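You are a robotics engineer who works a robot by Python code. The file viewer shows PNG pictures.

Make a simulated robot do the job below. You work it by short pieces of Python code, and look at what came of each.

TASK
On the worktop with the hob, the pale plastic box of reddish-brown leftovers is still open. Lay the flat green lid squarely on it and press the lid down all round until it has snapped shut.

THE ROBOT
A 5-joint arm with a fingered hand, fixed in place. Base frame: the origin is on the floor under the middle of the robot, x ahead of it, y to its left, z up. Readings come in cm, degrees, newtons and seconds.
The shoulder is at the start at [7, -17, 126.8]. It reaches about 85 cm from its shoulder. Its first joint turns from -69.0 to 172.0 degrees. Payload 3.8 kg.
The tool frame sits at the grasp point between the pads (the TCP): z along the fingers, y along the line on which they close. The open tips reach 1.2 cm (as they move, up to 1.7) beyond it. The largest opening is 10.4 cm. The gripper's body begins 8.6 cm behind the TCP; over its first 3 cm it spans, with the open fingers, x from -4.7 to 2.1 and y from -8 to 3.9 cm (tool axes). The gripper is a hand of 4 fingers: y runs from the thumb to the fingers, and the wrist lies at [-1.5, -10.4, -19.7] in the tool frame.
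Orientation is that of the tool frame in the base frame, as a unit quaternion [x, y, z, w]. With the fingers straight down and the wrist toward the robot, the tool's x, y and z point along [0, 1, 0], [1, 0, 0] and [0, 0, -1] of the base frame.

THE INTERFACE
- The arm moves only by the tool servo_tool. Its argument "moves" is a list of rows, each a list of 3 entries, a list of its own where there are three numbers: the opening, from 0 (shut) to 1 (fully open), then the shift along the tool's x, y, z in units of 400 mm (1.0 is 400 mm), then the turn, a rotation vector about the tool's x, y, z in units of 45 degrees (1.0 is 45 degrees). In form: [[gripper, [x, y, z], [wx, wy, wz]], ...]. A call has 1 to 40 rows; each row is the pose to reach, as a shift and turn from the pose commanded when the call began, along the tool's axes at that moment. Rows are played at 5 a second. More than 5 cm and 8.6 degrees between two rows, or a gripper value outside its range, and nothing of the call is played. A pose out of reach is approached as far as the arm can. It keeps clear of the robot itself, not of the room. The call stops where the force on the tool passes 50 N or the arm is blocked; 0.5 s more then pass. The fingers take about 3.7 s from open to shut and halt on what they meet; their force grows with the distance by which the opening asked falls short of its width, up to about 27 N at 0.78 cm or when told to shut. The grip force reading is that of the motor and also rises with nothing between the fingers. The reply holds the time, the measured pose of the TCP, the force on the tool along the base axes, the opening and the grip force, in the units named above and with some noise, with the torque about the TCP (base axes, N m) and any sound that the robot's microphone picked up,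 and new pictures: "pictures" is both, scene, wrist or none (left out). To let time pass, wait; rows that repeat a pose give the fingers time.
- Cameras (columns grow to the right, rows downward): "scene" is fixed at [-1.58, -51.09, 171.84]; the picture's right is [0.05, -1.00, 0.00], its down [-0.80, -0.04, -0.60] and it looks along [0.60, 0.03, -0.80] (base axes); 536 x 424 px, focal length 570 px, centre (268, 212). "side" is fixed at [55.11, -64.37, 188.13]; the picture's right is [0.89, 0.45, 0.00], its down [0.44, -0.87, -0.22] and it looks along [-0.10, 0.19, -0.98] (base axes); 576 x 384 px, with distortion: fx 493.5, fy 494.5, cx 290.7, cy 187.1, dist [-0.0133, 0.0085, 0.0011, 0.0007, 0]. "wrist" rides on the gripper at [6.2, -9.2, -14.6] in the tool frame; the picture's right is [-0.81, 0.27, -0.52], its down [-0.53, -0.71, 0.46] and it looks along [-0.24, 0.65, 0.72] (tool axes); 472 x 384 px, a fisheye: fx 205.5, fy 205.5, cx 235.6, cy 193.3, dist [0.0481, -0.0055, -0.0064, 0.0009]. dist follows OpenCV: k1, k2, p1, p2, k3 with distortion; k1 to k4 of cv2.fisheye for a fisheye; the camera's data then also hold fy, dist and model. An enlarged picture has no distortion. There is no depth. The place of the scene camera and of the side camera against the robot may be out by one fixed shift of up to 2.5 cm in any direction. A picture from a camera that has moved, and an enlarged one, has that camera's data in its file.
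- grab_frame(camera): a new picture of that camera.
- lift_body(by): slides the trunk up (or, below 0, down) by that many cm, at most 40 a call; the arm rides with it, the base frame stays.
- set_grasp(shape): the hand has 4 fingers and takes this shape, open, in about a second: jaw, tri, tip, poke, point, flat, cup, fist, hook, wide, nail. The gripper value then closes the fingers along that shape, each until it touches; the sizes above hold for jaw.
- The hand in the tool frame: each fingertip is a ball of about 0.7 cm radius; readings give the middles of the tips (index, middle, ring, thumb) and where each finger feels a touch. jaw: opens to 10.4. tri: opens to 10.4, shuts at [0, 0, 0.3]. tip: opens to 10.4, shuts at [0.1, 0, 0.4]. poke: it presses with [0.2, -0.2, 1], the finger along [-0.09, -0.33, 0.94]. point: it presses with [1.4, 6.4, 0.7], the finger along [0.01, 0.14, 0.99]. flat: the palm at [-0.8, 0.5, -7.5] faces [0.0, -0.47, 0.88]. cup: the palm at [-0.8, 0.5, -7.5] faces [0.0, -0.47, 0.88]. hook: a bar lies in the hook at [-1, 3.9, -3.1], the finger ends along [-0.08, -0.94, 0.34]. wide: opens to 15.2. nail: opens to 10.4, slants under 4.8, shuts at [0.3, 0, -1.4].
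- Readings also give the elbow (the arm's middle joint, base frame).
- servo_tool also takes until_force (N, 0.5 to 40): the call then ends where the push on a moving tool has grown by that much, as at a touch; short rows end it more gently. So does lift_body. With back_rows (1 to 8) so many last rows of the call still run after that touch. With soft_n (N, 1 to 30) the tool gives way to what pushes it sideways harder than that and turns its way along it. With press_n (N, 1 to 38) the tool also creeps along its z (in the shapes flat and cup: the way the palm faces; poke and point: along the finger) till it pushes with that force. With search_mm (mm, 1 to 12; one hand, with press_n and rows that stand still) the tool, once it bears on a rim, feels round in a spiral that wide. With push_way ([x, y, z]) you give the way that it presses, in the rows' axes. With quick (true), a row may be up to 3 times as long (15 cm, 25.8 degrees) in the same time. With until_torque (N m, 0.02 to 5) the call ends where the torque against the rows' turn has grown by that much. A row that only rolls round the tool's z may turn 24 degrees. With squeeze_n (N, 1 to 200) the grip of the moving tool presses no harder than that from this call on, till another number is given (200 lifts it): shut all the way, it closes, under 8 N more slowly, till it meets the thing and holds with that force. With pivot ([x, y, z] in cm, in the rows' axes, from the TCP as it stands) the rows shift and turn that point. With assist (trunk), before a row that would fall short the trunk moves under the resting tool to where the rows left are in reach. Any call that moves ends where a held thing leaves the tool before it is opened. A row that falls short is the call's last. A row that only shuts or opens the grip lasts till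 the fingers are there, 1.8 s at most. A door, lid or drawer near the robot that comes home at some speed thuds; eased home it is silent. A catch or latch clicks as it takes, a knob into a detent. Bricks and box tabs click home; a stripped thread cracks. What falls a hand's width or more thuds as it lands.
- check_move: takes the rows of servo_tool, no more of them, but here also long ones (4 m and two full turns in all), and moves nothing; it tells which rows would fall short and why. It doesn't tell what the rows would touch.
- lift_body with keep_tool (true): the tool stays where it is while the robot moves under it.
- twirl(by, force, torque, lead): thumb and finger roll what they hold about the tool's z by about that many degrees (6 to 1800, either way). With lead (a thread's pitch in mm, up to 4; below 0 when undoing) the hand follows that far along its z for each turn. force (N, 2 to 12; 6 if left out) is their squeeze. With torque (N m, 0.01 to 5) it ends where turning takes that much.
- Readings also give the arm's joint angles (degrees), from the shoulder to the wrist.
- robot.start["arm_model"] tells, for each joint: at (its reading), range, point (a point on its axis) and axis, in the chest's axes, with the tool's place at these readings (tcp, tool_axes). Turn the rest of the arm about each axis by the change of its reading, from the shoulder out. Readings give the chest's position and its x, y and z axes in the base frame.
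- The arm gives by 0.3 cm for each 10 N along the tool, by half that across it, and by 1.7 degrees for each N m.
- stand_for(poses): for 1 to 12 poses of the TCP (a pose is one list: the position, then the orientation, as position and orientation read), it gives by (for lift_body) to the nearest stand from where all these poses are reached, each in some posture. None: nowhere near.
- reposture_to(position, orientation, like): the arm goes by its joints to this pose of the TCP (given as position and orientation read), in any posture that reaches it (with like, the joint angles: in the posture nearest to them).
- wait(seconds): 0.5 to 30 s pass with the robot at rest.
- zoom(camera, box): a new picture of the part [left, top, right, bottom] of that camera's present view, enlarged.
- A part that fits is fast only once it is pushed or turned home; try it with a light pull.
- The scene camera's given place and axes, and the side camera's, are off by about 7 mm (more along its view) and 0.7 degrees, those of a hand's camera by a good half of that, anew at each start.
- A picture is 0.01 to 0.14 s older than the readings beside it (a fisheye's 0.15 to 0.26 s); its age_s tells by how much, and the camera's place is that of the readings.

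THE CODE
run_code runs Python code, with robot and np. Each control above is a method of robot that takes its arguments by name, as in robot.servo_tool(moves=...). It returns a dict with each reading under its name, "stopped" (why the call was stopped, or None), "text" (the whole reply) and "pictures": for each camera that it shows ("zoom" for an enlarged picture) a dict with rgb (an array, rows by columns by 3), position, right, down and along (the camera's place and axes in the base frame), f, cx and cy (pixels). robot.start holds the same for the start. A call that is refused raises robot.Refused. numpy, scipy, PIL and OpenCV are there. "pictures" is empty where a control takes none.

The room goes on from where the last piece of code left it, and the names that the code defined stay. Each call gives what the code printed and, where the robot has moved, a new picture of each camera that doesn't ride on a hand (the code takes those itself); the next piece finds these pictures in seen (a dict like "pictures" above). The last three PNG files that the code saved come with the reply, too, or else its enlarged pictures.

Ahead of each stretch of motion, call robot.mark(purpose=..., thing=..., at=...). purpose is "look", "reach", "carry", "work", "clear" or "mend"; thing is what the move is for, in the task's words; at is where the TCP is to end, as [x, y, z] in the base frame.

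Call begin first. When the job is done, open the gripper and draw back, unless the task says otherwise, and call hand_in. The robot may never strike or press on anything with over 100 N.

Request:
begin()

```text
The code runs in /workdir/runs/start0.
time_s: 0.0
position: [63.62, -15.07, 115.3]
orientation: [0.706, 0.708, 0.002, -0.001]
force: [-0.1, -0.3, -0.7]
torque: [-0.02, 0.03, 0.01]
opening: 10.36
gripper_force: 0.1
shape: jaw
fingertips: [[0.56, 5.82, 0.34], [-1.17, 5.91, 0.39], [-2.74, 5.89, -0.04], [0.03, -5.95, 0.21]]
joint angles: [57.8, -0.3, 0.0, 94.5, 0.0, -115.2, 0.1]
elbow: [37.32, -16.92, 111.49]
trunk travel left (down, up): [-72.0, 22.0]
chest position: [-0.05, -0.03, 126.77]
chest axes: [[1.0, 0.0, -0.0001], [0.0, 1.0, 0.0001], [0.0001, -0.0001, 1.0]]
at 0 s; pictures: scene, side
```

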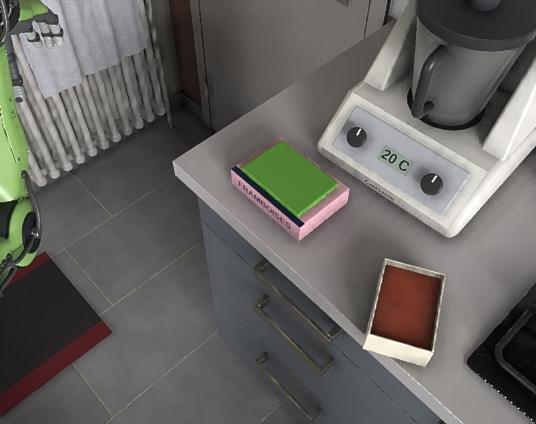

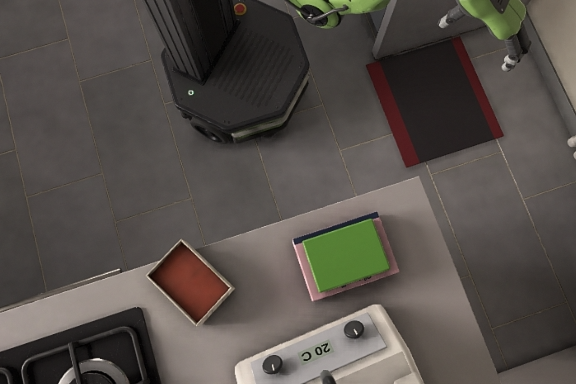

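```python
import json
from PIL import Image
s=robot.start
for k,v in s.items():
    if k not in('pictures',): print(k, v)
for k,p in s['pictures'].items():
    print(k,{a:b for a,b in p.items() if a!='rgb'})
Z={}
Z['sc_lid']=robot.zoom(camera='scene',box=[220,125,360,245])['pictures']['zoom']
Z['sc_box']=robot.zoom(camera='scene',box=[335,250,475,375])['pictures']['zoom']
for k in Z:
    print(k,{a:b for a,b in Z[k].items() if a!='rgb'},Z[k]['rgb'].shape)
    Image.fromarray(Z[k]['rgb']).save(k+'.png')
```

```text
stopped None
text time_s: 0.0
position: [63.62, -15.07, 115.3]
orientation: [0.706, 0.708, 0.002, -0.001]
force: [-0.1, -0.3, -0.7]
torque: [-0.02, 0.03, 0.01]
opening: 10.36
gripper_force: 0.1
shape: jaw
fingertips: [[0.56, 5.82, 0.34], [-1.17, 5.91, 0.39], [-2.74, 5.89, -0.04], [0.03, -5.95, 0.21]]
joint angles: [57.8, -0.3, 0.0, 94.5, 0.0, -115.2, 0.1]
elbow: [37.32, -16.92, 111.49]
trunk travel left (down, up): [-72.0, 22.0]
chest position: [-0.05, -0.03, 126.77]
chest axes: [[1.0, 0.0, -0.0001], [0.0, 1.0, 0.0001], [0.0001, -0.0001, 1.0]]
time_s 0.0
position [63.62, -15.07, 115.3]
orientation [0.706, 0.708, 0.002, -0.001]
force [-0.1, -0.3, -0.7]
torque [-0.02, 0.03, 0.01]
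opening 10.36
gripper_force 0.1
shape jaw
fingertips [[0.56, 5.82, 0.34], [-1.17, 5.91, 0.39], [-2.74, 5.89, -0.04], [0.03, -5.95, 0.21]]
joint angles [57.8, -0.3, 0.0, 94.5, 0.0, -115.2, 0.1]
elbow [37.32, -16.92, 111.49]
trunk travel left (down, up) [-72.0, 22.0]
chest position [-0.05, -0.03, 126.77]
chest axes [[1.0, 0.0, -0.0001], [0.0, 1.0, 0.0001], [0.0001, -0.0001, 1.0]]
arm_model {'at': [57.84, -0.34, 0.0, 94.48, 0.0, -115.17, 0.13], 'range': [[-66.0, 170.0], [-23.0, 147.0], [0.0, 0.0], [2.0, 144.0], [0.0, 0.0], [-115.0, 115.0], [-172.0, 172.0]], 'point': [[6.99, -10.03, 0.01], [6.99, -16.94, 0.01], [15.61, -16.88, -5.41], [37.31, -16.74, -15.55], [44.15, -16.73, -8.9], [53.1, -16.73, 8.17], [56.42, -16.7, 3.79]], 'axis': [[0.0, -1.0, 0.0001], [-0.5322, -0.0001, -0.8466], [0.0, 0.0, 0.0], [0.0051, -1.0, -0.0031], [0.0, 0.0, 0.0], [0.0051, -1.0, -0.0031], [0.604, 0.0055, -0.797]], 'slides': [False, False, False, False, False, False, False], 'tcp': [63.6, -15.11, -11.51], 'tool_axes': [[-0.0032, 1.0, 0.0045], [1.0, 0.0032, 0.0028], [0.0028, 0.0045, -1.0]]}
scene {'position': array([ -1.58, -51.09, 171.84]), 'right': array([ 0.0477, -0.9989,  0.    ]), 'down': array([-0.8003, -0.0382, -0.5984]), 'along': array([ 0.5977,  0.0285, -0.8012]), 'f': 569.6, 'cx': 268.0, 'cy': 212.0, 'age_s': 0.122}
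wrist {'position': array([ 54.34,  -9.04, 129.9 ]), 'right': array([ 0.2765, -0.8123,  0.5135]), 'down': array([-0.7119, -0.5321, -0.4584]), 'along': array([ 0.6456, -0.2387, -0.7254]), 'f': 205.5, 'cx': 235.6, 'cy': 193.3, 'fy': 205.5, 'dist': array([ 0.0481, -0.0055, -0.0064,  0.0009]), 'model': 'fisheye', 'age_s': 0.194}
side {'position': array([ 55.11, -64.37, 188.13]), 'right': array([0.8937, 0.4486, 0.    ]), 'down': array([ 0.4378, -0.8723, -0.2178]), 'along': array([-0.0977,  0.1947, -0.976 ]), 'f': 493.5, 'cx': 290.7, 'cy': 187.1, 'fy': 494.5, 'dist': array([-0.0133,  0.0085,  0.0011,  0.0007,  0.    ]), 'model': 'radial', 'age_s': 0.07}
sc_lid {'position': array([ -1.58, -51.09, 171.84]), 'right': array([ 0.0477, -0.9989,  0.    ]), 'down': array([-0.8003, -0.0382, -0.5984]), 'along': array([ 0.5977,  0.0285, -0.8012]), 'f': 2012.5, 'cx': 190.3, 'cy': 307.4, 'age_s': 0.122} (424, 536, 3)
sc_box {'position': array([ -1.58, -51.09, 171.84]), 'right': array([ 0.0477, -0.9989,  0.    ]), 'down': array([-0.8003, -0.0382, -0.5984]), 'along': array([ 0.5977,  0.0285, -0.8012]), 'f': 1932.0, 'cx': -196.7, 'cy': -128.9, 'age_s': 0.122} (424, 536, 3)
at 0 s; pictures: sc_lid.png, sc_box.png
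```

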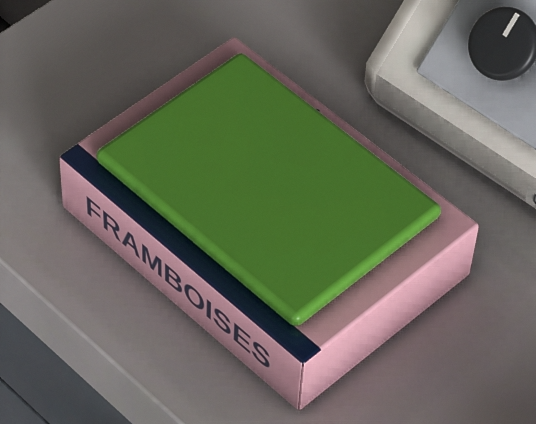

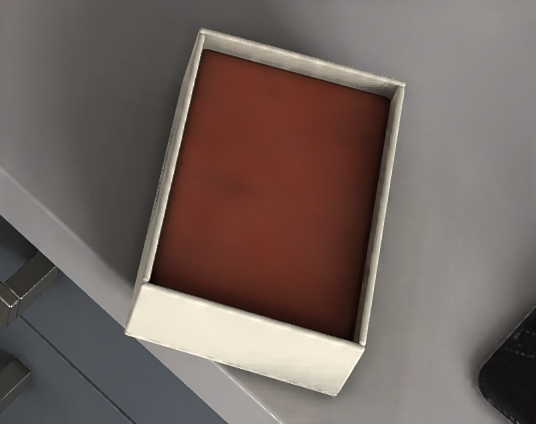

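```python
Z['sd_lid']=robot.zoom(camera='side',box=[285,200,410,310])['pictures']['zoom']
Z['sd_box']=robot.zoom(camera='side',box=[135,230,250,335])['pictures']['zoom']
for k in ['sd_lid','sd_box']:
    print(k,{a:b for a,b in Z[k].items() if a!='rgb'},Z[k]['rgb'].shape)
    Image.fromarray(Z[k]['rgb']).save(k+'.png')
w=robot.grab_frame(camera='wrist')['pictures']['wrist']
Image.fromarray(w['rgb']).save('w.png')
print({a:b for a,b in w.items() if a!='rgb'})
```

```text
sd_lid {'position': array([ 55.11, -64.37, 188.13]), 'right': array([0.8937, 0.4486, 0.    ]), 'down': array([ 0.4378, -0.8723, -0.2178]), 'along': array([-0.0977,  0.1947, -0.976 ]), 'f': 1725.9, 'cx': 89.3, 'cy': -45.1, 'age_s': 0.07} (384, 576, 3)
sd_box {'position': array([ 55.11, -64.37, 188.13]), 'right': array([0.8937, 0.4486, 0.    ]), 'down': array([ 0.4378, -0.8723, -0.2178]), 'along': array([-0.0977,  0.1947, -0.976 ]), 'f': 1806.0, 'cx': 648.1, 'cy': -156.9, 'age_s': 0.07} (384, 576, 3)
{'position': array([ 54.34,  -9.04, 129.9 ]), 'right': array([ 0.2765, -0.8123,  0.5135]), 'down': array([-0.7119, -0.5321, -0.4584]), 'along': array([ 0.6456, -0.2387, -0.7254]), 'f': 205.5, 'cx': 235.6, 'cy': 193.3, 'fy': 205.5, 'dist': array([ 0.0481, -0.0055, -0.0064,  0.0009]), 'model': 'fisheye', 'age_s': 0.194}
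at 0 s; pictures: sd_lid.png, sd_box.png, w.png
```

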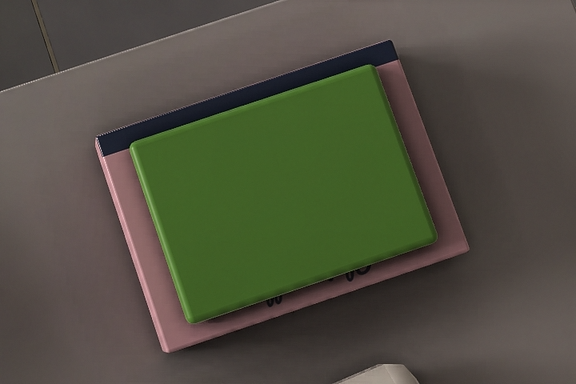

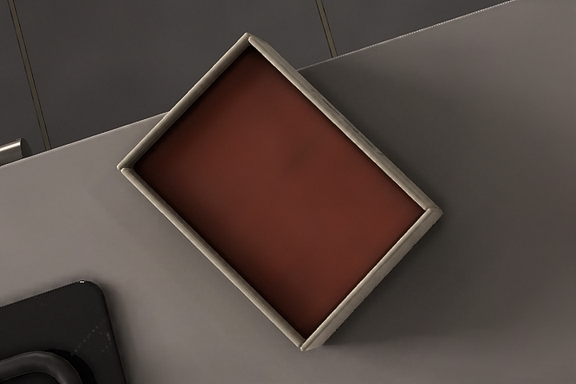

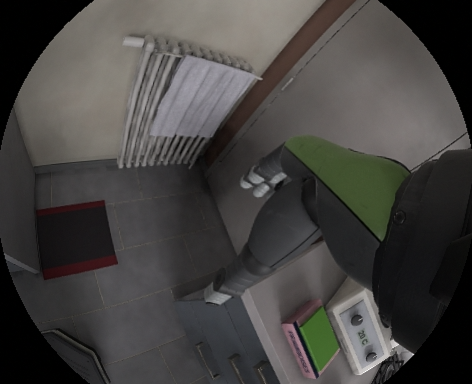

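```python
import cv2
from scipy.spatial.transform import Rotation as Rot
from scipy.optimize import least_squares
np.set_printoptions(precision=2,suppress=True,linewidth=150)
def ray(c,uv):
    uv=np.array(uv,float)
    fy=c.get('fy',c['f'])
    K=np.array([[c['f'],0,c['cx']],[0,fy,c['cy']],[0,0,1]])
    m=c.get('model')
    if m=='fisheye':
        x=(uv[0]-c['cx'])/c['f']; y=(uv[1]-c['cy'])/fy
        td=np.hypot(x,y); k=c['dist']; t=td
        for i in range(30):
            t=t-(t*(1+k[0]*t**2+k[1]*t**4+k[2]*t**6+k[3]*t**8)-td)/(1+3*k[0]*t**2+5*k[1]*t**4+7*k[2]*t**6+9*k[3]*t**8)
        v=np.array([np.sin(t)*x/td,np.sin(t)*y/td,np.cos(t)])
    elif m=='radial':
        x,y=cv2.undistortPoints(uv.reshape(1,1,2),K,np.array(c['dist'])).ravel(); v=np.array([x,y,1])
    else:
        v=np.array([(uv[0]-c['cx'])/c['f'],(uv[1]-c['cy'])/fy,1])
    d=v[0]*np.array(c['right'])+v[1]*np.array(c['down'])+v[2]*np.array(c['along'])
    return np.array(c['position'],float),d/np.linalg.norm(d)
def proj(c,P):
    P=np.atleast_2d(P)-np.array(c['position'])
    x=P@c['right'];y=P@c['down'];z=P@c['along']
    fy=c.get('fy',c['f']); m=c.get('model')
    if m=='fisheye':
        r=np.hypot(x,y);t=np.arctan2(r,z);k=c['dist']
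        td=t*(1+k[0]*t**2+k[1]*t**4+k[2]*t**6+k[3]*t**8)
        return np.stack([c['cx']+c['f']*td*x/r,c['cy']+fy*td*y/r],1)
    x=x/z;y=y/z
    if m=='radial':
        k1,k2,p1,p2,k3=c['dist'];r2=x*x+y*y;g=1+k1*r2+k2*r2**2+k3*r2**3
        x,y=x*g+2*p1*x*y+p2*(r2+2*x*x),y*g+p1*(r2+2*y*y)+2*p2*x*y
    return np.stack([c['cx']+c['f']*x,c['cy']+fy*y],1)
def tri(*obs):
    A=np.zeros((3,3));b=np.zeros(3);rs=[]
    for c,uv in obs:
        o,d=ray(c,uv);M=np.eye(3)-np.outer(d,d);A+=M;b+=M@o;rs.append((o,d,M))
    P=np.linalg.solve(A,b)
    return P,[M@(o-P) for o,d,M in rs]
def onz(c,uv,z):
    o,d=ray(c,uv);return o+d*(z-o[2])/d[2]
print('lid')
L=[]
for a,b in [((97,153),(373,65)),((241,54),(437,241)),((441,209),(191,324)),((298,318),(130,144))]:
    P,r=tri((Z['sc_lid'],a),(Z['sd_lid'],b));print(P,r[0]);L.append(P)
L=np.array(L);print([np.linalg.norm(L[i]-L[i-1]) for i in range(4)])
print('pink')
for a,b in [((60,156),(392,40)),((234,38),(468,249)),((479,225),(165,352)),((304,363),(95,138))]:
    P,r=tri((Z['sc_lid'],a),(Z['sd_lid'],b));print(P,r[0])
print('box')
B=[]
for a,b in [((201,29),(437,209)),((406,83),(303,351)),((365,348),(117,166)),((142,282),(249,33))]:
    P,r=tri((Z['sc_box'],a),(Z['sd_box'],b));print(P,r[0]);B.append(P)
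B=np.array(B);print([np.linalg.norm(B[i]-B[i-1]) for i in range(4)])
```

```text
lid
[ 62.24 -44.26  98.18] [0.1  0.74 0.17]
[ 69.   -51.08  98.35] [0.13 0.81 0.13]
[ 59.51 -60.69  98.3 ] [0.13 0.64 0.03]
[ 52.64 -53.95  98.47] [0.1  0.57 0.06]
[np.float64(13.6404924604547), np.float64(9.604886634500325), np.float64(13.508334736532202), np.float64(9.61806472769898)]
pink
[ 62.64 -42.4   97.38] [0.1  0.74 0.18]
[ 70.69 -50.66  97.75] [0.12 0.8  0.13]
[ 58.96 -62.52  97.89] [0.13 0.65 0.01]
[ 50.84 -54.34  97.5 ] [0.11 0.62 0.06]
box
[ 45.21 -67.04  98.35] [ 0.09  0.36 -0.02]
[ 42.68 -75.75  98.63] [ 0.1   0.38 -0.06]
[ 30.31 -72.31  98.63] [ 0.07  0.27 -0.05]
[ 32.82 -63.68  98.41] [ 0.08  0.35 -0.02]
[np.float64(12.843177523850304), np.float64(9.075762163213287), np.float64(12.839546326029044), np.float64(8.992271540890764)]
at 0 s; pictures: none, as the robot has not moved
```

```python
def zz(cam,box,name,up=2):
    p=robot.zoom(camera=cam,box=box)['pictures']['zoom'];Z[name]=p
    im=Image.fromarray(p['rgb']);im=im.resize((im.width*up,im.height*up),Image.BICUBIC);im.save(name+'.png');return p
zz('scene',[262,172,350,242],'a1')
zz('scene',[226,130,314,200],'a2')
def quat_yaw(az):
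    a=np.radians(az);y=np.array([np.cos(a),np.sin(a),0]);z=np.array([0,0,-1.]);x=np.cross(y,z)
    return Rot.from_matrix(np.stack([x,y,z],1))
for P,az in [([60.85,-52.5,98],-45),([60.85,-52.5,106],-45),([37.75,-69.7,99],-106),([37.75,-69.7,106],-106),([37.75,-69.7,99],-16),([60.85,-52.5,98],45),([60.85,-52.5,98],-135)]:
    r=robot.stand_for(poses=[list(P)+list(quat_yaw(az).as_quat())])
    print(P,az,r['text'])
```

```text
[60.85, -52.5, 98] -45 by: None
[60.85, -52.5, 106] -45 by: None
[37.75, -69.7, 99] -106 by: None
[37.75, -69.7, 106] -106 by: None
[37.75, -69.7, 99] -16 by: None
[60.85, -52.5, 98] 45 by: None
[60.85, -52.5, 98] -135 by: None
at 0 s; pictures: scene, side, a1.png, a2.png
```

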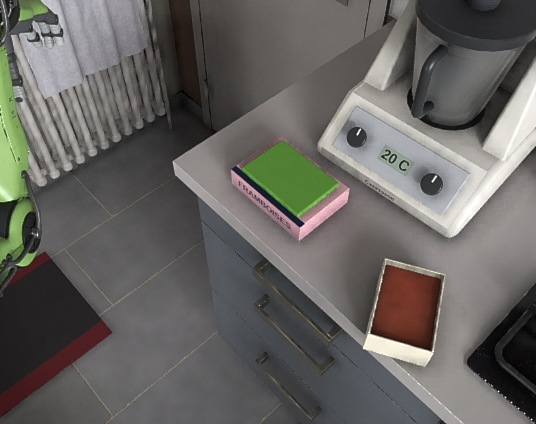

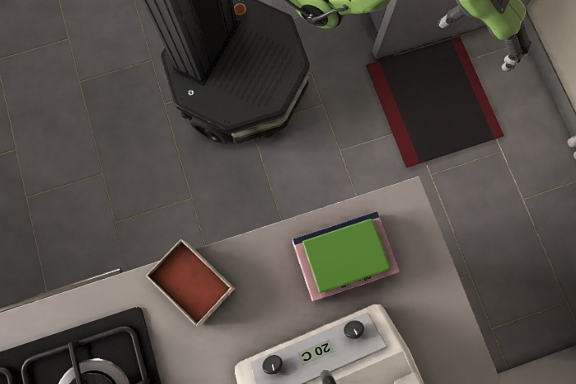

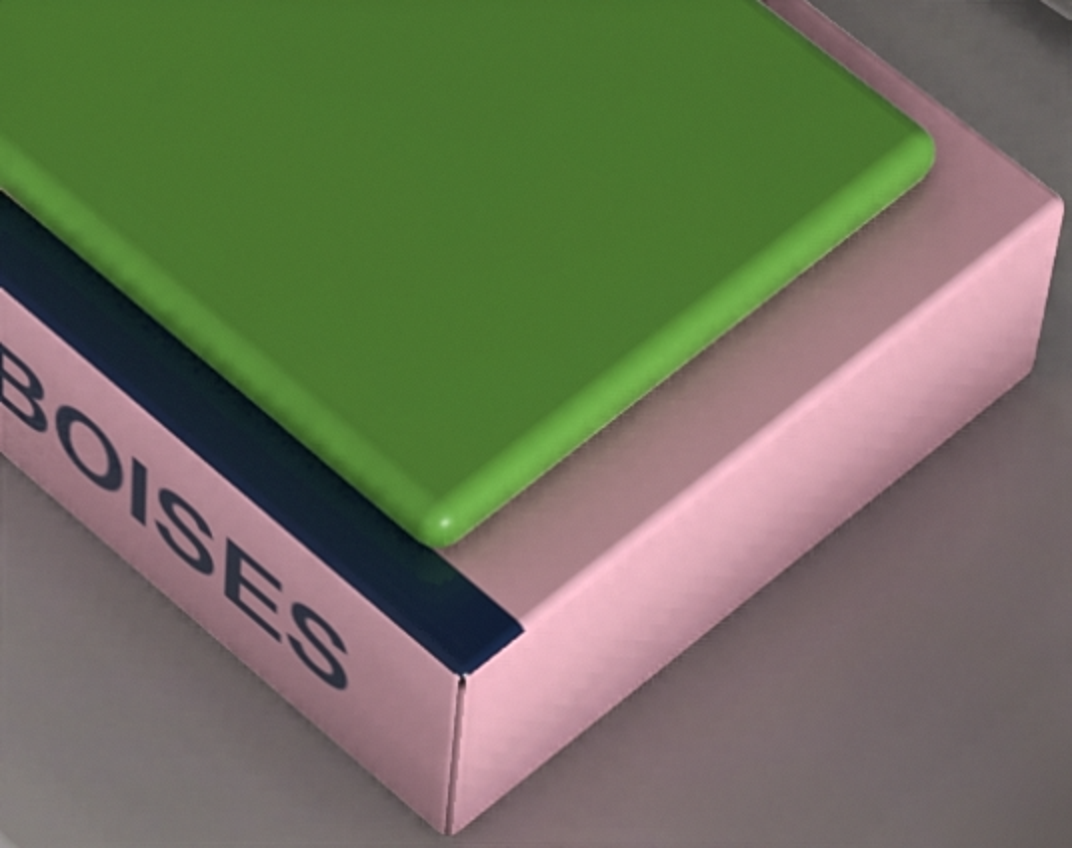

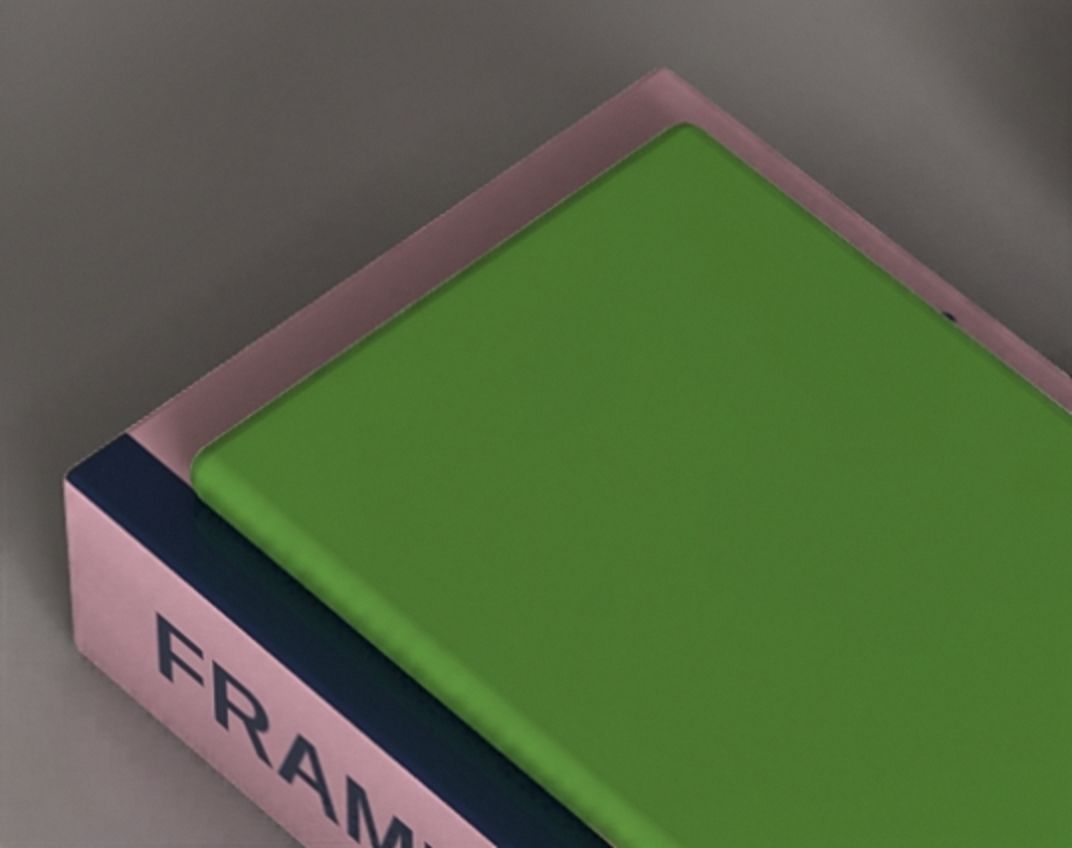

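```python
AM=s['arm_model'];JI=[0,1,3,5,6]
q0=np.array(AM['at'])[JI];rng=np.array(AM['range'])[JI]
PT=np.array(AM['point'])[JI];AX=np.array(AM['axis'])[JI];AX/=np.linalg.norm(AX,axis=1)[:,None]
T0=np.array(AM['tcp']);R0=Rot.from_matrix(np.array(AM['tool_axes']).T).as_matrix()
def fk(q,h,pts=False):
    R=np.eye(3);t=np.zeros(3);ps=[]
    for i in range(5):
        ps.append(R@PT[i]+t+[-0.05,-0.03,h])
        Ri=Rot.from_rotvec(AX[i]*np.radians(q[i]-q0[i])).as_matrix()
        t=t+R@(PT[i]-Ri@PT[i]);R=R@Ri
    P=R@T0+t+[-0.05,-0.03,h]
    return (P,R@R0,np.array(ps)) if pts else (P,R@R0)
HR=(126.77-72,126.77+22)
def ik(P,R,x0=None,h=None,w=0.3):
    def f(x):
        p,r=fk(x[:5],x[5] if h is None else h)
        return np.r_[p-P,w*np.degrees(Rot.from_matrix(r@R.T).as_rotvec())]
    lo=np.r_[rng[:,0],HR[0]];hi=np.r_[rng[:,1],HR[1]]
    x0=np.clip(np.r_[q0,126.8] if x0 is None else x0,lo+.01,hi-.01)
    o=least_squares(f,x0,bounds=(lo,hi))
    return o.x,o.fun[:3],o.fun[3:]/w
rs=np.random.RandomState(0)
def ikall(P,R,n=14):
    out=[]
    for i in range(n):
        x0=None if i==0 else np.r_[rs.uniform(rng[:,0],rng[:,1]),rs.uniform(*HR)]
        x,ep,er=ik(np.array(P),R,x0)
        if not any(np.abs(x-o[0]).max()<2 for o in out): out.append((x,ep,er))
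    out.sort(key=lambda o:np.linalg.norm(o[1])+.3*np.linalg.norm(o[2]))
    return out
for P,az in [([60.85,-52.5,98],-45),([37.75,-69.7,99],-106),([37.75,-69.7,99],-16),([60.85,-52.5,98],45),([60.85,-52.5,98],-135)]:
    print(P,az)
    for o in ikall(P,quat_yaw(az).as_matrix())[:3]: print('   ',*o)
```

```text
[60.85, -52.5, 98] -45
    [  77.22   35.73   61.65 -104.88   12.39  100.84] [ 0. -0. -0.] [-0.  0. -0.]
    [ 54.66  27.89   2.   -26.04  26.5  148.77] [ 0.04 -0.01 -0.02] [-0.08  0.13 -0.09]
    [-66.   134.08  70.55  -1.91 171.21 129.54] [-0.46 -0.29  0.  ] [ 6.51 -9.94  8.3 ]
[37.75, -69.7, 99] -106
    [ 29.09  44.67  29.28 -62.91  82.14 148.77] [ 0.29 -0.2  -0.2 ] [-0.68  1.62 -0.75]
    [  56.32   63.34   65.33 -115.     52.9   107.87] [ 0.71 -1.04 -0.  ] [0.03 1.21 0.17]
    [ -66.     98.18   76.8   -22.57 -172.    140.47] [-1.86  0.02  0.  ] [ -2.83 -28.65  17.7 ]
[37.75, -69.7, 99] -16
    [ 119.97   58.4    28.74 -107.52  -45.     90.81] [-0.  0.  0.] [-0.  0.  0.]
    [-55.49  98.21  57.14  23.21 111.22 135.24] [ 0.  0. -0.] [-0. -0.  0.]
    [-55.45 114.44   2.    87.78 128.17 105.03] [ 1.02 -1.84  0.  ] [8.11 1.19 4.72]
[60.85, -52.5, 98] 45
    [-45.12 136.75  45.48  63.54  99.3  104.71] [-2.2   1.09 -0.  ] [-10.9   -2.88  -5.68]
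    [118.74  33.04   2.   -95.87 -73.55  93.46] [-2.33  1.18 -0.  ] [-21.47   2.05  -8.68]
    [ -37.79  147.     16.     79.81 -172.     77.76] [-0.88  6.4  -0.  ] [ 32.66   3.46 -72.11]
[60.85, -52.5, 98] -135
    [  54.12   31.99   42.26 -100.44  107.48  132.05] [-2.69  0.56  0.  ] [ 10.27 -17.77   2.53]
    [-66.   141.32  10.88  98.09 -78.74 103.62] [-0.35  2.23 -0.  ] [ 37.5  -35.36  -3.18]
    [102.63  25.74   9.72 115.   172.    68.53] [-17.75  14.31   0.  ] [ -3.89 101.41 -46.51]
at 0 s; pictures: none, as the robot has not moved
```

```python
def ik5(P,az,h,x0=None):
    Rd=quat_yaw(az).as_matrix()
    def f(q):
        p,r=fk(q,h)
        return np.r_[p-P,20*(r[:,1]-Rd[:,1])]
    best=None
    for st in ([q0,[50,50,40,-70,60]] if x0 is None else [x0]):
        o=least_squares(f,np.clip(st,rng[:,0]+.01,rng[:,1]-.01),bounds=(rng[:,0],rng[:,1]))
        if best is None or o.cost<best.cost-1e-9:best=o
    p,r,ps=fk(best.x,h,True)
    return best.x,np.linalg.norm(best.fun),np.degrees(Rot.from_matrix(Rd.T@r).as_rotvec()),ps
for P,az in [([60.85,-52.5,98],-45),([37.75,-69.7,99],-106)]:
    print(P,az)
    for h in list(np.arange(96,149,4))+[148.7]:
        q,e,rv,ps=ik5(np.array(P),az,h)
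        print(h,q,round(e,2),rv,'elbow',ps[2],'wrist',ps[3])
```

```text
[60.85, -52.5, 98] -45
96 [  85.68   35.5    55.94 -105.25   12.01] 0.0 [-0.    4.76  0.  ] elbow [ 34.73 -36.68  96.89] wrist [ 51.25 -47.32 117.52]
100 [  78.63   35.7    60.8  -105.04   12.27] 0.0 [ 0.    0.76 -0.  ] elbow [ 34.56 -36.78  97.49] wrist [ 52.22 -46.35 117.69]
104 [  72.11   35.79   64.42 -103.95   13.03] 0.0 [ 0.   -2.59  0.  ] elbow [ 34.06 -36.82  98.37] wrist [ 53.03 -45.54 117.76]
108 [  66.07   35.74   66.94 -102.09   14.23] 0.0 [-0.   -5.31 -0.  ] elbow [ 33.33 -36.8   99.55] wrist [ 53.7  -44.88 117.77]
112 [ 60.54  35.56  68.45 -99.53  15.78] 0.0 [ 0.   -7.39  0.  ] elbow [ 32.45 -36.72 101.01] wrist [ 54.2  -44.37 117.75]
116 [ 55.52  35.23  68.99 -96.32  17.59] 0.0 [ 0.   -8.86 -0.  ] elbow [ 31.48 -36.56 102.76] wrist [ 54.56 -44.01 117.71]
120 [ 51.04  34.75  68.59 -92.47  19.57] 0.0 [ 0.   -9.76 -0.  ] elbow [ 30.5  -36.32 104.78] wrist [ 54.78 -43.79 117.68]
124 [ 47.14  34.13  67.23 -88.    21.63] 0.0 [  0.   -10.12   0.  ] elbow [ 29.56 -36.02 107.07] wrist [ 54.87 -43.71 117.67]
128 [ 43.86  33.38  64.89 -82.89  23.69] 0.0 [-0.   -9.97 -0.  ] elbow [ 28.72 -35.65 109.63] wrist [ 54.83 -43.74 117.68]
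132 [ 41.27  32.5   61.46 -77.07  25.65] 0.0 [-0.   -9.37  0.  ] elbow [ 28.06 -35.21 112.45] wrist [ 54.69 -43.89 117.7 ]
136 [ 39.48  31.5   56.73 -70.47  27.42] 0.0 [-0.   -8.36  0.  ] elbow [ 27.63 -34.71 115.56] wrist [ 54.44 -44.13 117.72]
140 [ 38.72  30.41  50.29 -62.85  28.9 ] 0.0 [-0.   -6.97  0.  ] elbow [ 27.57 -34.16 119.02] wrist [ 54.1  -44.47 117.75]
144 [ 39.47  29.21  41.16 -53.67  29.86] 0.0 [-0.   -5.18 -0.  ] elbow [ 28.07 -33.54 123.02] wrist [ 53.67 -44.91 117.77]
148 [ 43.83  27.96  25.14 -40.5   29.63] 0.0 [ 0.   -2.71 -0.  ] elbow [ 29.85 -32.89 128.43] wrist [ 53.06 -45.51 117.77]
148.7 [ 46.    27.76  19.53 -36.55  29.13] 0.0 [-0.   -2.01  0.  ] elbow [ 30.61 -32.78 129.98] wrist [ 52.89 -45.68 117.76]
[37.75, -69.7, 99] -106
96 [  71.76   65.27   70.99 -115.     52.75] 1.52 [-0.66 17.43 -0.74] elbow [ 21.36 -47.81  94.38] wrist [ 34.23 -58.73 117.34]
100 [  66.44   64.98   68.76 -115.     52.01] 1.69 [-0.55 10.41 -0.88] elbow [ 21.29 -47.74  96.99] wrist [ 36.47 -59.54 118.02]
104 [  61.19   64.33   66.74 -115.     51.77] 1.58 [-0.36  3.86 -0.87] elbow [ 21.26 -47.57  99.52] wrist [ 38.52 -60.11 118.4 ]
108 [  56.08   63.34   65.02 -115.     52.07] 1.22 [-0.17 -2.11 -0.68] elbow [ 21.24 -47.31 101.97] wrist [ 40.33 -60.41 118.58]
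112 [  51.17   62.06   63.65 -115.     52.91] 0.59 [-0.04 -7.4  -0.34] elbow [ 21.19 -46.96 104.35] wrist [ 41.85 -60.42 118.63]
116 [  46.77   60.52   62.1  -114.27   54.22] 0.0 [ -0.   -11.65  -0.  ] elbow [ 21.15 -46.52 106.73] wrist [ 43.05 -60.35 118.61]
120 [  43.44   58.71   59.12 -111.26   55.88] 0.0 [ -0.   -14.18  -0.  ] elbow [ 21.22 -45.98 109.25] wrist [ 43.88 -60.59 118.48]
124 [  40.63   56.78   55.85 -107.55   57.92] 0.0 [ -0.   -15.76  -0.  ] elbow [ 21.3  -45.37 111.83] wrist [ 44.39 -60.73 118.38]
128 [  38.28   54.79   52.27 -103.09   60.3 ] 0.0 [ -0.  -16.4   0. ] elbow [ 21.4  -44.71 114.48] wrist [ 44.6  -60.79 118.34]
132 [ 36.36  52.78  48.33 -97.84  62.99] 0.0 [ -0.   -16.15   0.  ] elbow [ 21.5  -44.01 117.23] wrist [ 44.52 -60.77 118.36]
136 [ 34.79  50.78  43.99 -91.69  66.  ] 0.0 [ -0.   -14.99  -0.  ] elbow [ 21.62 -43.27 120.07] wrist [ 44.14 -60.66 118.43]
140 [ 33.52  48.82  39.2  -84.51  69.37] 0.0 [ -0.   -12.86   0.  ] elbow [ 21.76 -42.52 123.01] wrist [ 43.44 -60.46 118.56]
144 [ 32.46  46.92  33.9  -76.04  73.2 ] 0.0 [-0.   -9.63  0.  ] elbow [ 21.89 -41.77 126.04] wrist [ 42.38 -60.16 118.69]
148 [ 31.44  45.08  28.02 -65.84  77.76] 0.0 [-0.   -4.95 -0.  ] elbow [ 21.97 -41.01 129.11] wrist [ 40.83 -59.71 118.77]
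148.7 [ 31.24  44.76  26.94 -63.82  78.68] 0.0 [-0.   -3.93 -0.  ] elbow [ 21.98 -40.88 129.64] wrist [ 40.49 -59.62 118.77]
at 0 s; pictures: none, as the robot has not moved
```

```python
zz('side',[430,5,535,80],'b1')
zz('wrist',[270,290,355,384],'b2')
zz('wrist',[180,150,320,320],'b3')
for k in ['b1','b2','b3']: print(k,{a:b for a,b in Z[k].items() if a!='rgb'})
Rt=Rot.from_quat(s['orientation']).as_matrix();tips=np.array(s['fingertips'])@Rt.T+s['position']
print(proj(Z['b1'],tips)*2,proj(Z['b3'],tips)*2,proj(Z['b2'],L)*2)
```

```text
b1 {'position': array([ 55.11, -64.37, 188.13]), 'right': array([0.89, 0.45, 0.  ]), 'down': array([ 0.44, -0.87, -0.22]), 'along': array([-0.1 ,  0.19, -0.98]), 'f': 2508.6, 'cx': -689.9, 'cy': 928.6, 'age_s': 0.07}
b2 {'position': array([ 54.34,  -9.04, 129.9 ]), 'right': array([ 0.28, -0.81,  0.51]), 'down': array([-0.71, -0.53, -0.46]), 'along': array([ 0.65, -0.24, -0.73]), 'f': 480.3, 'cx': -31.5, 'cy': -243.6, 'age_s': 0.194}
b3 {'position': array([ 54.34,  -9.04, 129.9 ]), 'right': array([ 0.28, -0.81,  0.51]), 'down': array([-0.71, -0.53, -0.46]), 'along': array([ 0.65, -0.24, -0.73]), 'f': 491.6, 'cx': 192.0, 'cy': 110.1, 'age_s': 0.194}
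[[834.46 516.52]
 [798.91 610.33]
 [772.9  680.04]
 [138.83 240.56]] [[426.12 175.07]
 [486.7  214.7 ]
 [551.67 243.35]
 [260.43 743.03]] [[318.55 240.46]
 [435.7  111.01]
 [612.97 465.97]
 [525.68 683.37]]
at 0 s; pictures: b1.png, b2.png, b3.png
```

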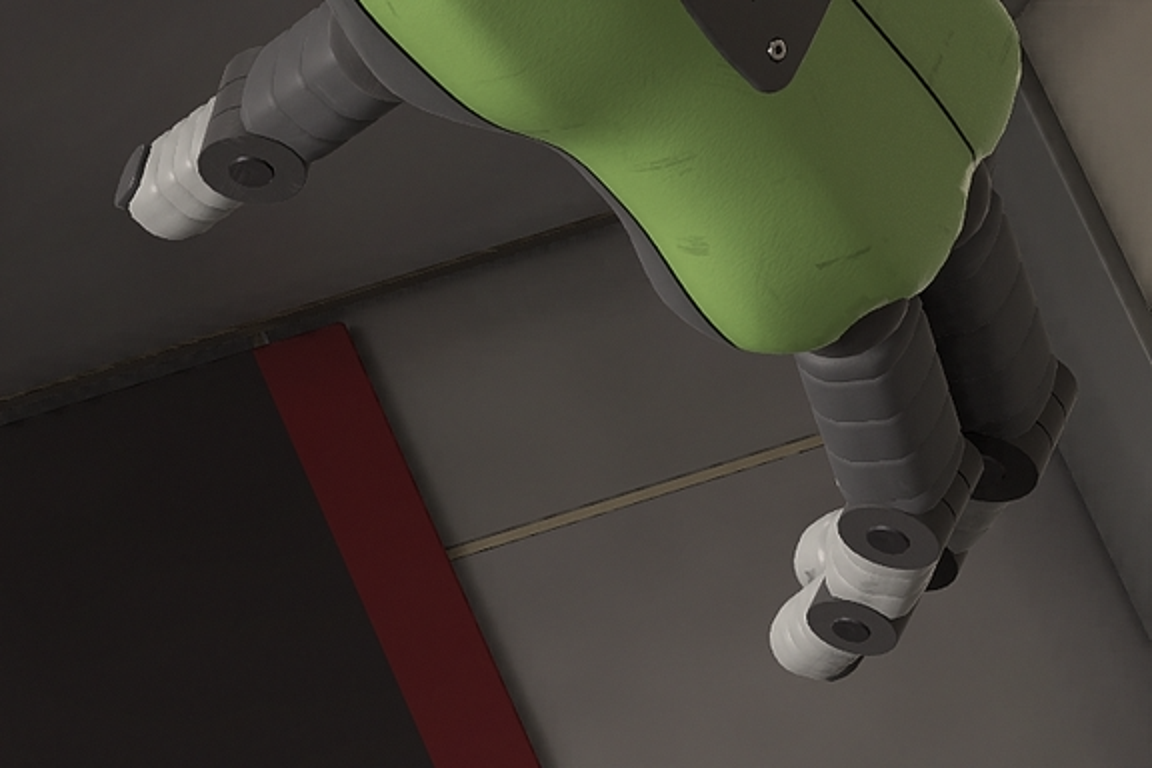

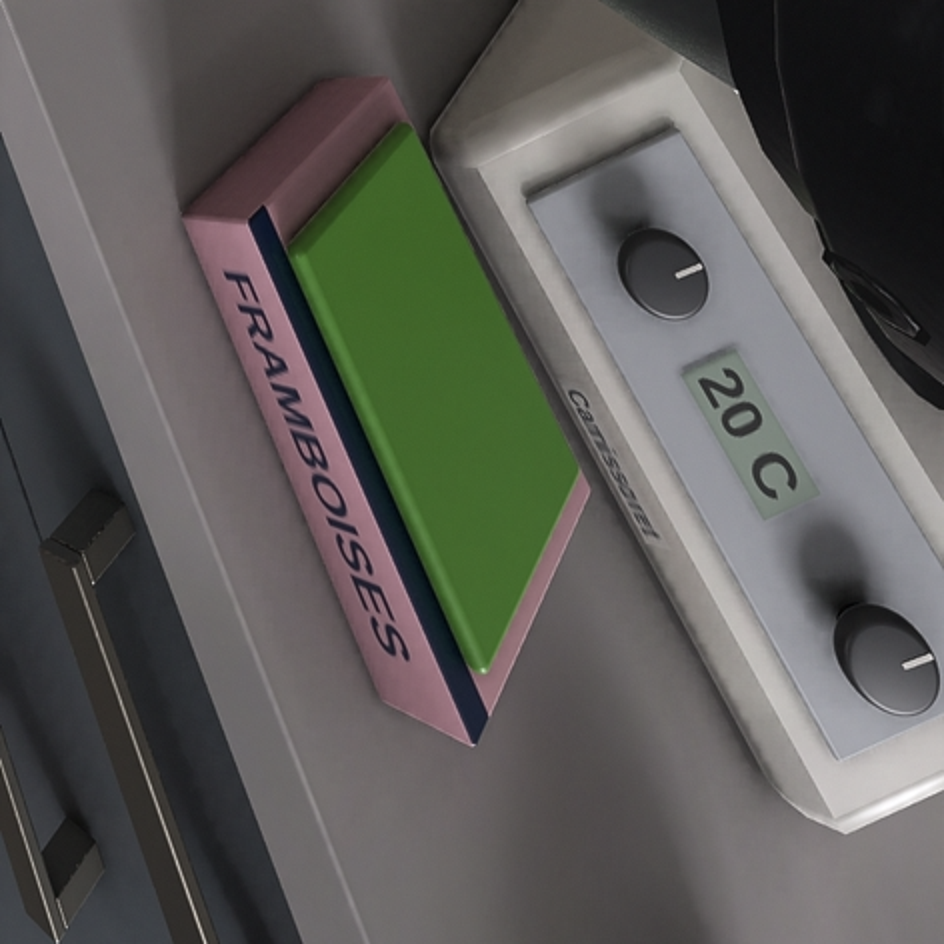

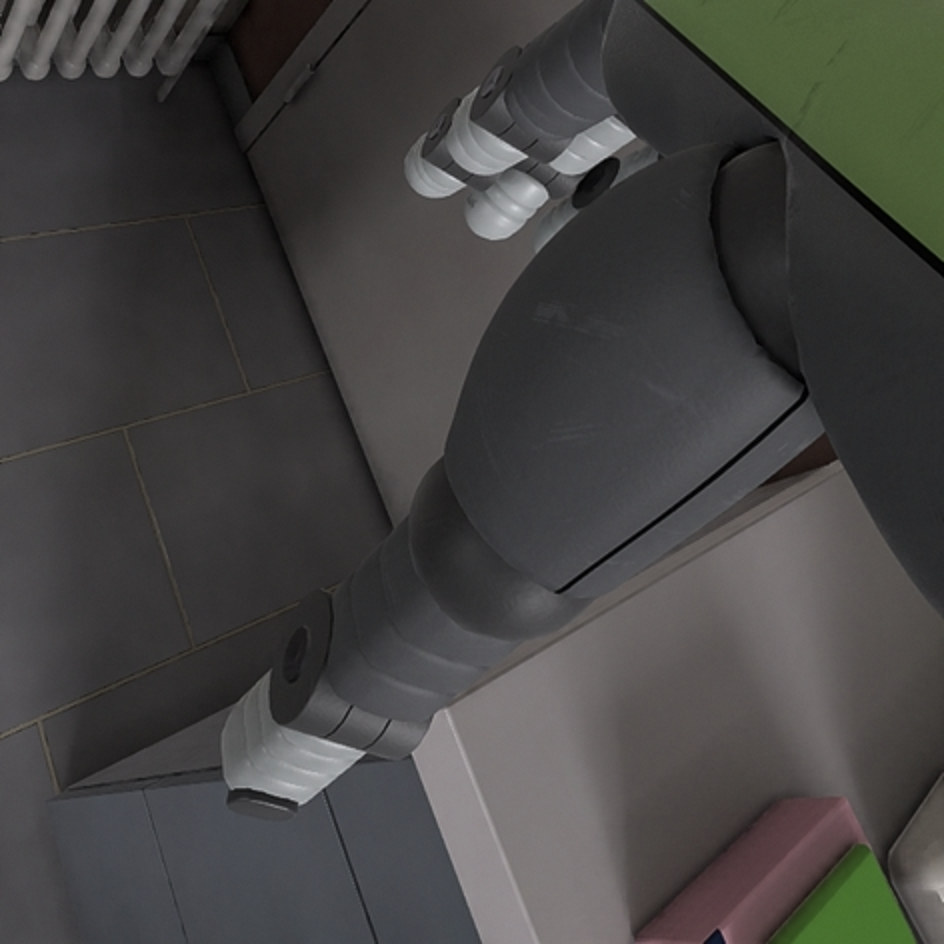

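```python
Z['sc0']=s['pictures']['scene'];Z['sd0']=s['pictures']['side']
CAM={'sc_lid':'scene','sc_box':'scene','a1':'scene','a2':'scene','sc0':'scene','sd_lid':'side','sd_box':'side','b1':'side','sd0':'side','b2':'wrist','b3':'wrist'}
OBS=[] # (pic, point, uv, sigma px)
def ob(pic,name,uv,sg=1.,up=1): OBS.append((pic,name,np.array(uv,float)/up,sg))
KN={}
for i,(a,b,c) in enumerate([((60,156),(392,40),(248,220)),((234,38),(468,249),(388,79)),((479,225),(165,352),(590,490)),((304,363),(95,138),(473,746))]):
    ob('sc_lid',f'p{i}',a);ob('sd_lid',f'p{i}',b,1.5);ob('b2',f'p{i}',c,1,2)
ob('a1','p3',(462,680),1,2);ob('a1','p2',(1063,200),1,2);ob('a2','p0',(65,477),1,2);ob('a2','p1',(665,67),1,2)
ob('a1','q3',(450,836),1.5,2);ob('a1','q2',(1034,371),1.5,2);ob('a2','q0',(75,645),1.5,2)
ob('b2','q0',(183,215),1,2);ob('b2','q1',(327,77),1,2);ob('b2','q3',(382,700),1,2)
for i,(a,b) in enumerate([((201,29),(437,209)),((406,83),(303,351)),((365,348),(117,166)),((142,282),(249,33))]):
    ob('sc_box',f'b{i}',a,2);ob('sd_box',f'b{i}',b,2)
for i in range(4):KN[f't0_{i}']=tips[i]
ob('b1','t0_2',(812,640),3,2);ob('b1','t0_1',(836,562),3,2);ob('b1','t0_3',(172,200),4,2)
ob('b3','t0_0',(430,170),2,2);ob('b3','t0_1',(491,214),2,2);ob('b3','t0_3',(264,750),4,2)
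ob('sc0','wc',(173,160),1);ob('sd0','wc',(419,176),1);ob('b3','wc',(447,709),1.5,2)
ob('sc0','m0',(111,334),1);ob('sd0','m0',(407,167),1)
ob('sc0','m1',(46,252),1);ob('sd0','m1',(503,137),1)
Z['w0']=s['pictures']['wrist'];CAM['w0']='wrist'
ob('w0','m0',(118,263),1);ob('w0','m1',(104,201),1)
def corr(c,cam,x):
    i={'scene':0,'side':6,'wrist':12}[cam]
    A=np.stack([c['right'],c['down'],c['along']],1)
    A2=A@Rot.from_rotvec(np.radians(x[i+3:i+6])).as_matrix()
    d=dict(c);d['position']=np.array(c['position'])+A@x[i:i+3]+(x[18:21] if cam!='wrist' else 0)
    d['right'],d['down'],d['along']=A2.T
    return d
LEVEL=[['p0','p1','p2','p3'],['q0','q1','q2','q3','wc'],['b0','b1','b2','b3']]
VERT=[(f'p{i}',f'q{i}') for i in range(4)]
def BA():
    global X,PTS
    names=sorted({o[1] for o in OBS if o[1] not in KN})
    init=[]
    for n in names:
        oo=[(Z[o[0]],o[2]) for o in OBS if o[1]==n]
        if len({tuple(o[0]['position']) for o in oo})>1: init.append(tri(*oo)[0])
        else: init.append(onz(*oo[0],95))
    sg=np.r_[[.4,.4,.7],[.45]*3,[.4,.4,.7],[.45]*3,[.25,.25,.35],[.25]*3,[1.2]*3]
    def f(v,show=False):
        x=v[:21];P=dict(zip(names,v[21:].reshape(-1,3)));P.update(KN)
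        C={k:corr(Z[k],CAM[k],x) for k in {o[0] for o in OBS}}
        r=[x/sg]
        for pic,n,uv,g in OBS:
            e=proj(C[pic],P[n])[0]-uv;r.append(e/g)
            if show and np.abs(e/g).max()>1.5:print(pic,n,e)
        for g in LEVEL:
            z=np.array([P[n][2] for n in g]);r.append((z-z.mean())/.04)
        for a,b in VERT:r.append((P[a]-P[b])[:2]/.04)
        r.append([(P[n][2]-.5)/.5 for n in('m0','m1')])
        return np.concatenate(r)
    o=least_squares(f,np.r_[np.zeros(21),np.ravel(init)],loss='soft_l1',f_scale=2)
    f(o.x,True);X=o.x[:21];PTS=dict(zip(names,o.x[21:].reshape(-1,3)))
    sd=np.sqrt(np.diag(np.linalg.inv(o.jac.T@o.jac)))
    print(X.reshape(-1,3))
    for i,n in enumerate(names):print(n,PTS[n],sd[21+3*i:24+3*i])
BA()
def C(k):return corr(Z[k],CAM[k],X)
```

```text
[[-0.03  0.18  0.64]
 [-0.42  0.65  0.52]
 [-0.03  0.06 -0.51]
 [ 0.1   0.04 -0.2 ]
 [-0.06  0.03  0.17]
 [-0.01 -0.04 -0.09]
 [-0.09 -0.64 -1.14]]
b0 [ 44.85 -68.18  96.22] [0.24 0.34 0.27]
b1 [ 42.32 -77.01  96.23] [0.26 0.39 0.27]
b2 [ 29.84 -73.47  96.24] [0.29 0.38 0.27]
b3 [ 32.4  -64.72  96.24] [0.27 0.33 0.27]
m0 [73.31  0.29  0.43] [0.46 0.44 0.48]
m1 [102.58  28.96   0.61] [0.55 0.54 0.49]
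p0 [ 62.52 -43.43  95.22] [0.13 0.19 0.2 ]
p1 [ 70.83 -51.8   95.23] [0.16 0.23 0.2 ]
p2 [ 58.96 -63.67  95.25] [0.18 0.3  0.21]
p3 [ 50.61 -55.33  95.22] [0.17 0.25 0.21]
q0 [ 62.5  -43.43  91.46] [0.13 0.19 0.22]
q1 [ 70.85 -51.81  91.47] [0.16 0.23 0.22]
q2 [ 58.94 -63.68  91.44] [0.18 0.3  0.22]
q3 [ 50.61 -55.33  91.46] [0.17 0.26 0.22]
wc [ 67.35 -32.18  91.46] [0.15 0.16 0.22]
at 0 s; pictures: none, as the robot has not moved
```

```python
from scipy import ndimage as ni
def green_contour(rgb):
    a=ni.gaussian_filter(rgb.astype(float),(0.6,0.6,0))
    g=a[...,1]-np.maximum(a[...,0],a[...,2])*0-(a[...,0]+a[...,2])/2
    lab,n=ni.label(g>22);k=np.argmax(np.bincount(lab.ravel())[1:])+1
    m=lab==k;th=np.median(g[m])*0.42
    G=cv2.resize(g*ni.binary_dilation(m,iterations=4),None,fx=4,fy=4,interpolation=cv2.INTER_CUBIC)
    cs,_=cv2.findContours((G>th).astype(np.uint8),cv2.RETR_EXTERNAL,cv2.CHAIN_APPROX_NONE)
    c=max(cs,key=len)[:,0,:]
    return (c+.5)/4
def rays(c,uvs): return np.array(c['position']),np.array([ray(c,u)[1] for u in uvs])
def sil(o,D,cen,R,half,r):
    ol=R.T@(o-cen);Dl=D@R
    t0=-(Dl@ol);lo=t0-12;hi=t0+12
    def sd(t):
        q=np.abs(ol+Dl*t[:,None])-(half-r)
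        return np.linalg.norm(np.maximum(q,0),axis=1)+np.minimum(q.max(1),0)-r
    for i in range(32):
        a=lo+(hi-lo)*.382;b=lo+(hi-lo)*.618;m=sd(a)<sd(b)
        hi=np.where(m,b,hi);lo=np.where(m,lo,a)
    return sd((lo+hi)/2)
def fit_lid(pics):
    RS=[]
    for k in pics:
        c=green_contour(Z[k]['rgb'])[::24];H,W=Z[k]['rgb'].shape[:2]
        c=c[(c[:,0]>4)&(c[:,1]>4)&(c[:,0]<W-4)&(c[:,1]<H-4)]
        RS.append(rays(C(k),c))
    def f(v): return np.concatenate([sil(o,D,v[:3],quat_yaw(v[3]).as_matrix(),v[4:7],v[7]) for o,D in RS])
    o=least_squares(f,[60.7,-53.5,96,-45,6.8,4.8,.4,.3],loss='cauchy',f_scale=.04)
    print(o.x,np.median(np.abs(o.fun)));return o.x
LID=fit_lid(['sc_lid','sd_lid','b2','a1','a2'])
Bx=np.array([PTS[f'b{i}'] for i in range(4)]);BC=Bx.mean(0)
d=Bx[0]-Bx[3]+Bx[1]-Bx[2];BAZ=np.degrees(np.arctan2(d[1],d[0]))-90
print(BC,BAZ,[np.linalg.norm(Bx[i]-Bx[i-1]).round(2) for i in range(4)])
for P,az in [([60.72,-53.55,96.3],-45.1),([BC[0],BC[1],96.9],BAZ)]:
    print(P,az)
    for h in [136,138,140,142,143,144,145,146,147,148,148.7]:
        q,e,rv,ps=ik5(np.array(P),az,h)
        print(h,q,round(e,2),rv,'elbow',ps[2],'wrist',ps[3])
for uv in [(318,148),(452,238),(356,137),(432,183),(350,92),(497,167)]:
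    print(uv,onz(C('sc0'),uv,91.5),onz(C('sc0'),uv,100))
print(tri((C('sc0'),(356,137)),(C('sd0'),(354,329))),tri((C('sc0'),(432,183)),(C('sd0'),(272,365))))
```

```text
[ 60.73 -53.55  95.76 -44.97   6.97   4.97   0.43   0.4 ] 0.006582050841537235
[ 37.35 -70.84  96.23] -105.68892595425922 [np.float64(12.92), np.float64(9.19), np.float64(12.97), np.float64(9.12)]
[60.72, -53.55, 96.3] -45.1
136 [ 40.01  31.63  51.92 -66.16  27.2 ] 0.0 [ 0.   -8.38  0.  ] elbow [ 27.8  -34.78 115.78] wrist [ 54.33 -45.17 116.02]
138 [ 39.83  31.06  48.36 -62.17  27.87] 0.0 [-0.   -7.63  0.  ] elbow [ 27.85 -34.49 117.58] wrist [ 54.15 -45.35 116.04]
140 [ 40.05  30.47  44.1  -57.78  28.42] 0.0 [-0.   -6.78 -0.  ] elbow [ 28.04 -34.19 119.52] wrist [ 53.94 -45.55 116.06]
142 [ 40.82  29.86  38.84 -52.8   28.78] 0.0 [-0.  -5.8 -0. ] elbow [ 28.43 -33.88 121.67] wrist [ 53.7  -45.79 116.07]
143 [ 41.5   29.55  35.64 -49.99  28.86] 0.0 [ 0.   -5.26  0.  ] elbow [ 28.73 -33.72 122.86] wrist [ 53.57 -45.93 116.07]
144 [ 42.48  29.24  31.87 -46.84  28.83] 0.0 [-0.   -4.65 -0.  ] elbow [ 29.13 -33.56 124.16] wrist [ 53.42 -46.07 116.07]
145 [ 43.94  28.93  27.15 -43.12  28.65] 0.0 [ 0.   -3.95 -0.  ] elbow [ 29.7  -33.39 125.68] wrist [ 53.25 -46.24 116.07]
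146 [ 46.51  28.63  20.24 -38.12  28.11] 0.0 [-0.   -3.03 -0.  ] elbow [ 30.6  -33.24 127.66] wrist [ 53.02 -46.47 116.07]
147 [ 50.77  28.43   9.76 -30.61  27.14] 0.18 [-0.28 -1.6   0.03] elbow [ 31.94 -33.14 130.43] wrist [ 52.5  -46.67 116.07]
148 [ 49.6   28.2    9.89 -29.    28.1 ] 0.59 [-0.91 -1.1   0.09] elbow [ 31.65 -33.02 130.88] wrist [ 51.99 -46.45 116.12]
148.7 [ 48.79  28.05   9.99 -27.87  28.77] 0.9 [-1.34 -0.74  0.13] elbow [ 31.44 -32.94 131.2 ] wrist [ 51.62 -46.3  116.17]
[np.float64(37.35016440441086), np.float64(-70.84356786240721), 96.9] -105.68892595425922
136 [ 35.21  50.43  38.61 -85.29  66.69] 0.0 [ -0.   -13.51  -0.  ] elbow [ 21.83 -43.14 120.05] wrist [ 43.21 -61.63 116.42]
138 [ 34.69  49.46  36.   -81.42  68.42] 0.0 [ -0.   -12.24  -0.  ] elbow [ 21.94 -42.77 121.56] wrist [ 42.79 -61.52 116.49]
140 [ 34.24  48.51  33.22 -77.18  70.27] 0.0 [ -0.   -10.69  -0.  ] elbow [ 22.05 -42.4  123.09] wrist [ 42.28 -61.37 116.55]
142 [ 33.85  47.57  30.26 -72.53  72.25] 0.0 [-0.   -8.81 -0.  ] elbow [ 22.16 -42.03 124.64] wrist [ 41.66 -61.2  116.61]
143 [ 33.66  47.11  28.7  -70.03  73.31] 0.0 [-0.   -7.73 -0.  ] elbow [ 22.22 -41.85 125.42] wrist [ 41.3  -61.1  116.64]
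144 [ 33.49  46.65  27.09 -67.38  74.42] 0.0 [-0.   -6.54 -0.  ] elbow [ 22.27 -41.66 126.21] wrist [ 40.9  -60.99 116.66]
145 [ 33.32  46.2   25.41 -64.58  75.59] 0.0 [ 0.   -5.23 -0.  ] elbow [ 22.33 -41.47 127.  ] wrist [ 40.47 -60.87 116.67]
146 [ 33.15  45.75  23.67 -61.6   76.84] 0.0 [ 0.   -3.79  0.  ] elbow [ 22.38 -41.29 127.8 ] wrist [ 39.99 -60.73 116.67]
147 [ 32.96  45.3   21.86 -58.41  78.18] 0.0 [-0.   -2.19 -0.  ] elbow [ 22.42 -41.1  128.59] wrist [ 39.46 -60.58 116.66]
148 [ 32.75  44.85  19.99 -54.99  79.64] 0.0 [ 0.  -0.4 -0. ] elbow [ 22.46 -40.92 129.38] wrist [ 38.86 -60.41 116.63]
148.7 [ 32.58  44.54  18.64 -52.42  80.75] 0.0 [-0.    0.99 -0.  ] elbow [ 22.47 -40.79 129.92] wrist [ 38.41 -60.29 116.59]
(318, 148) [ 71.51 -58.87  91.5 ] [ 63.62 -58.09 100.  ]
(452, 238) [ 52.1  -80.73  91.5 ] [ 46.31 -77.59 100.  ]
(356, 137) [ 74.61 -66.13  91.5 ] [ 66.38 -64.57 100.  ]
(432, 183) [ 63.81 -79.02  91.5 ] [ 56.76 -76.06 100.  ]
(350, 92) [ 87.14 -65.64  91.5 ] [ 77.56 -64.13 100.  ]
(497, 167) [ 68.03 -91.39  91.5 ] [ 60.52 -87.09 100.  ]
(array([ 67.24, -64.75,  99.1 ]), [array([0.01, 0.02, 0.  ]), array([-0.01, -0.02, -0.  ])]) (array([ 57.32, -76.33,  99.32]), [array([ 0.01,  0.03, -0.  ]), array([-0.01, -0.03,  0.  ])])
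at 0 s; pictures: none, as the robot has not moved
```

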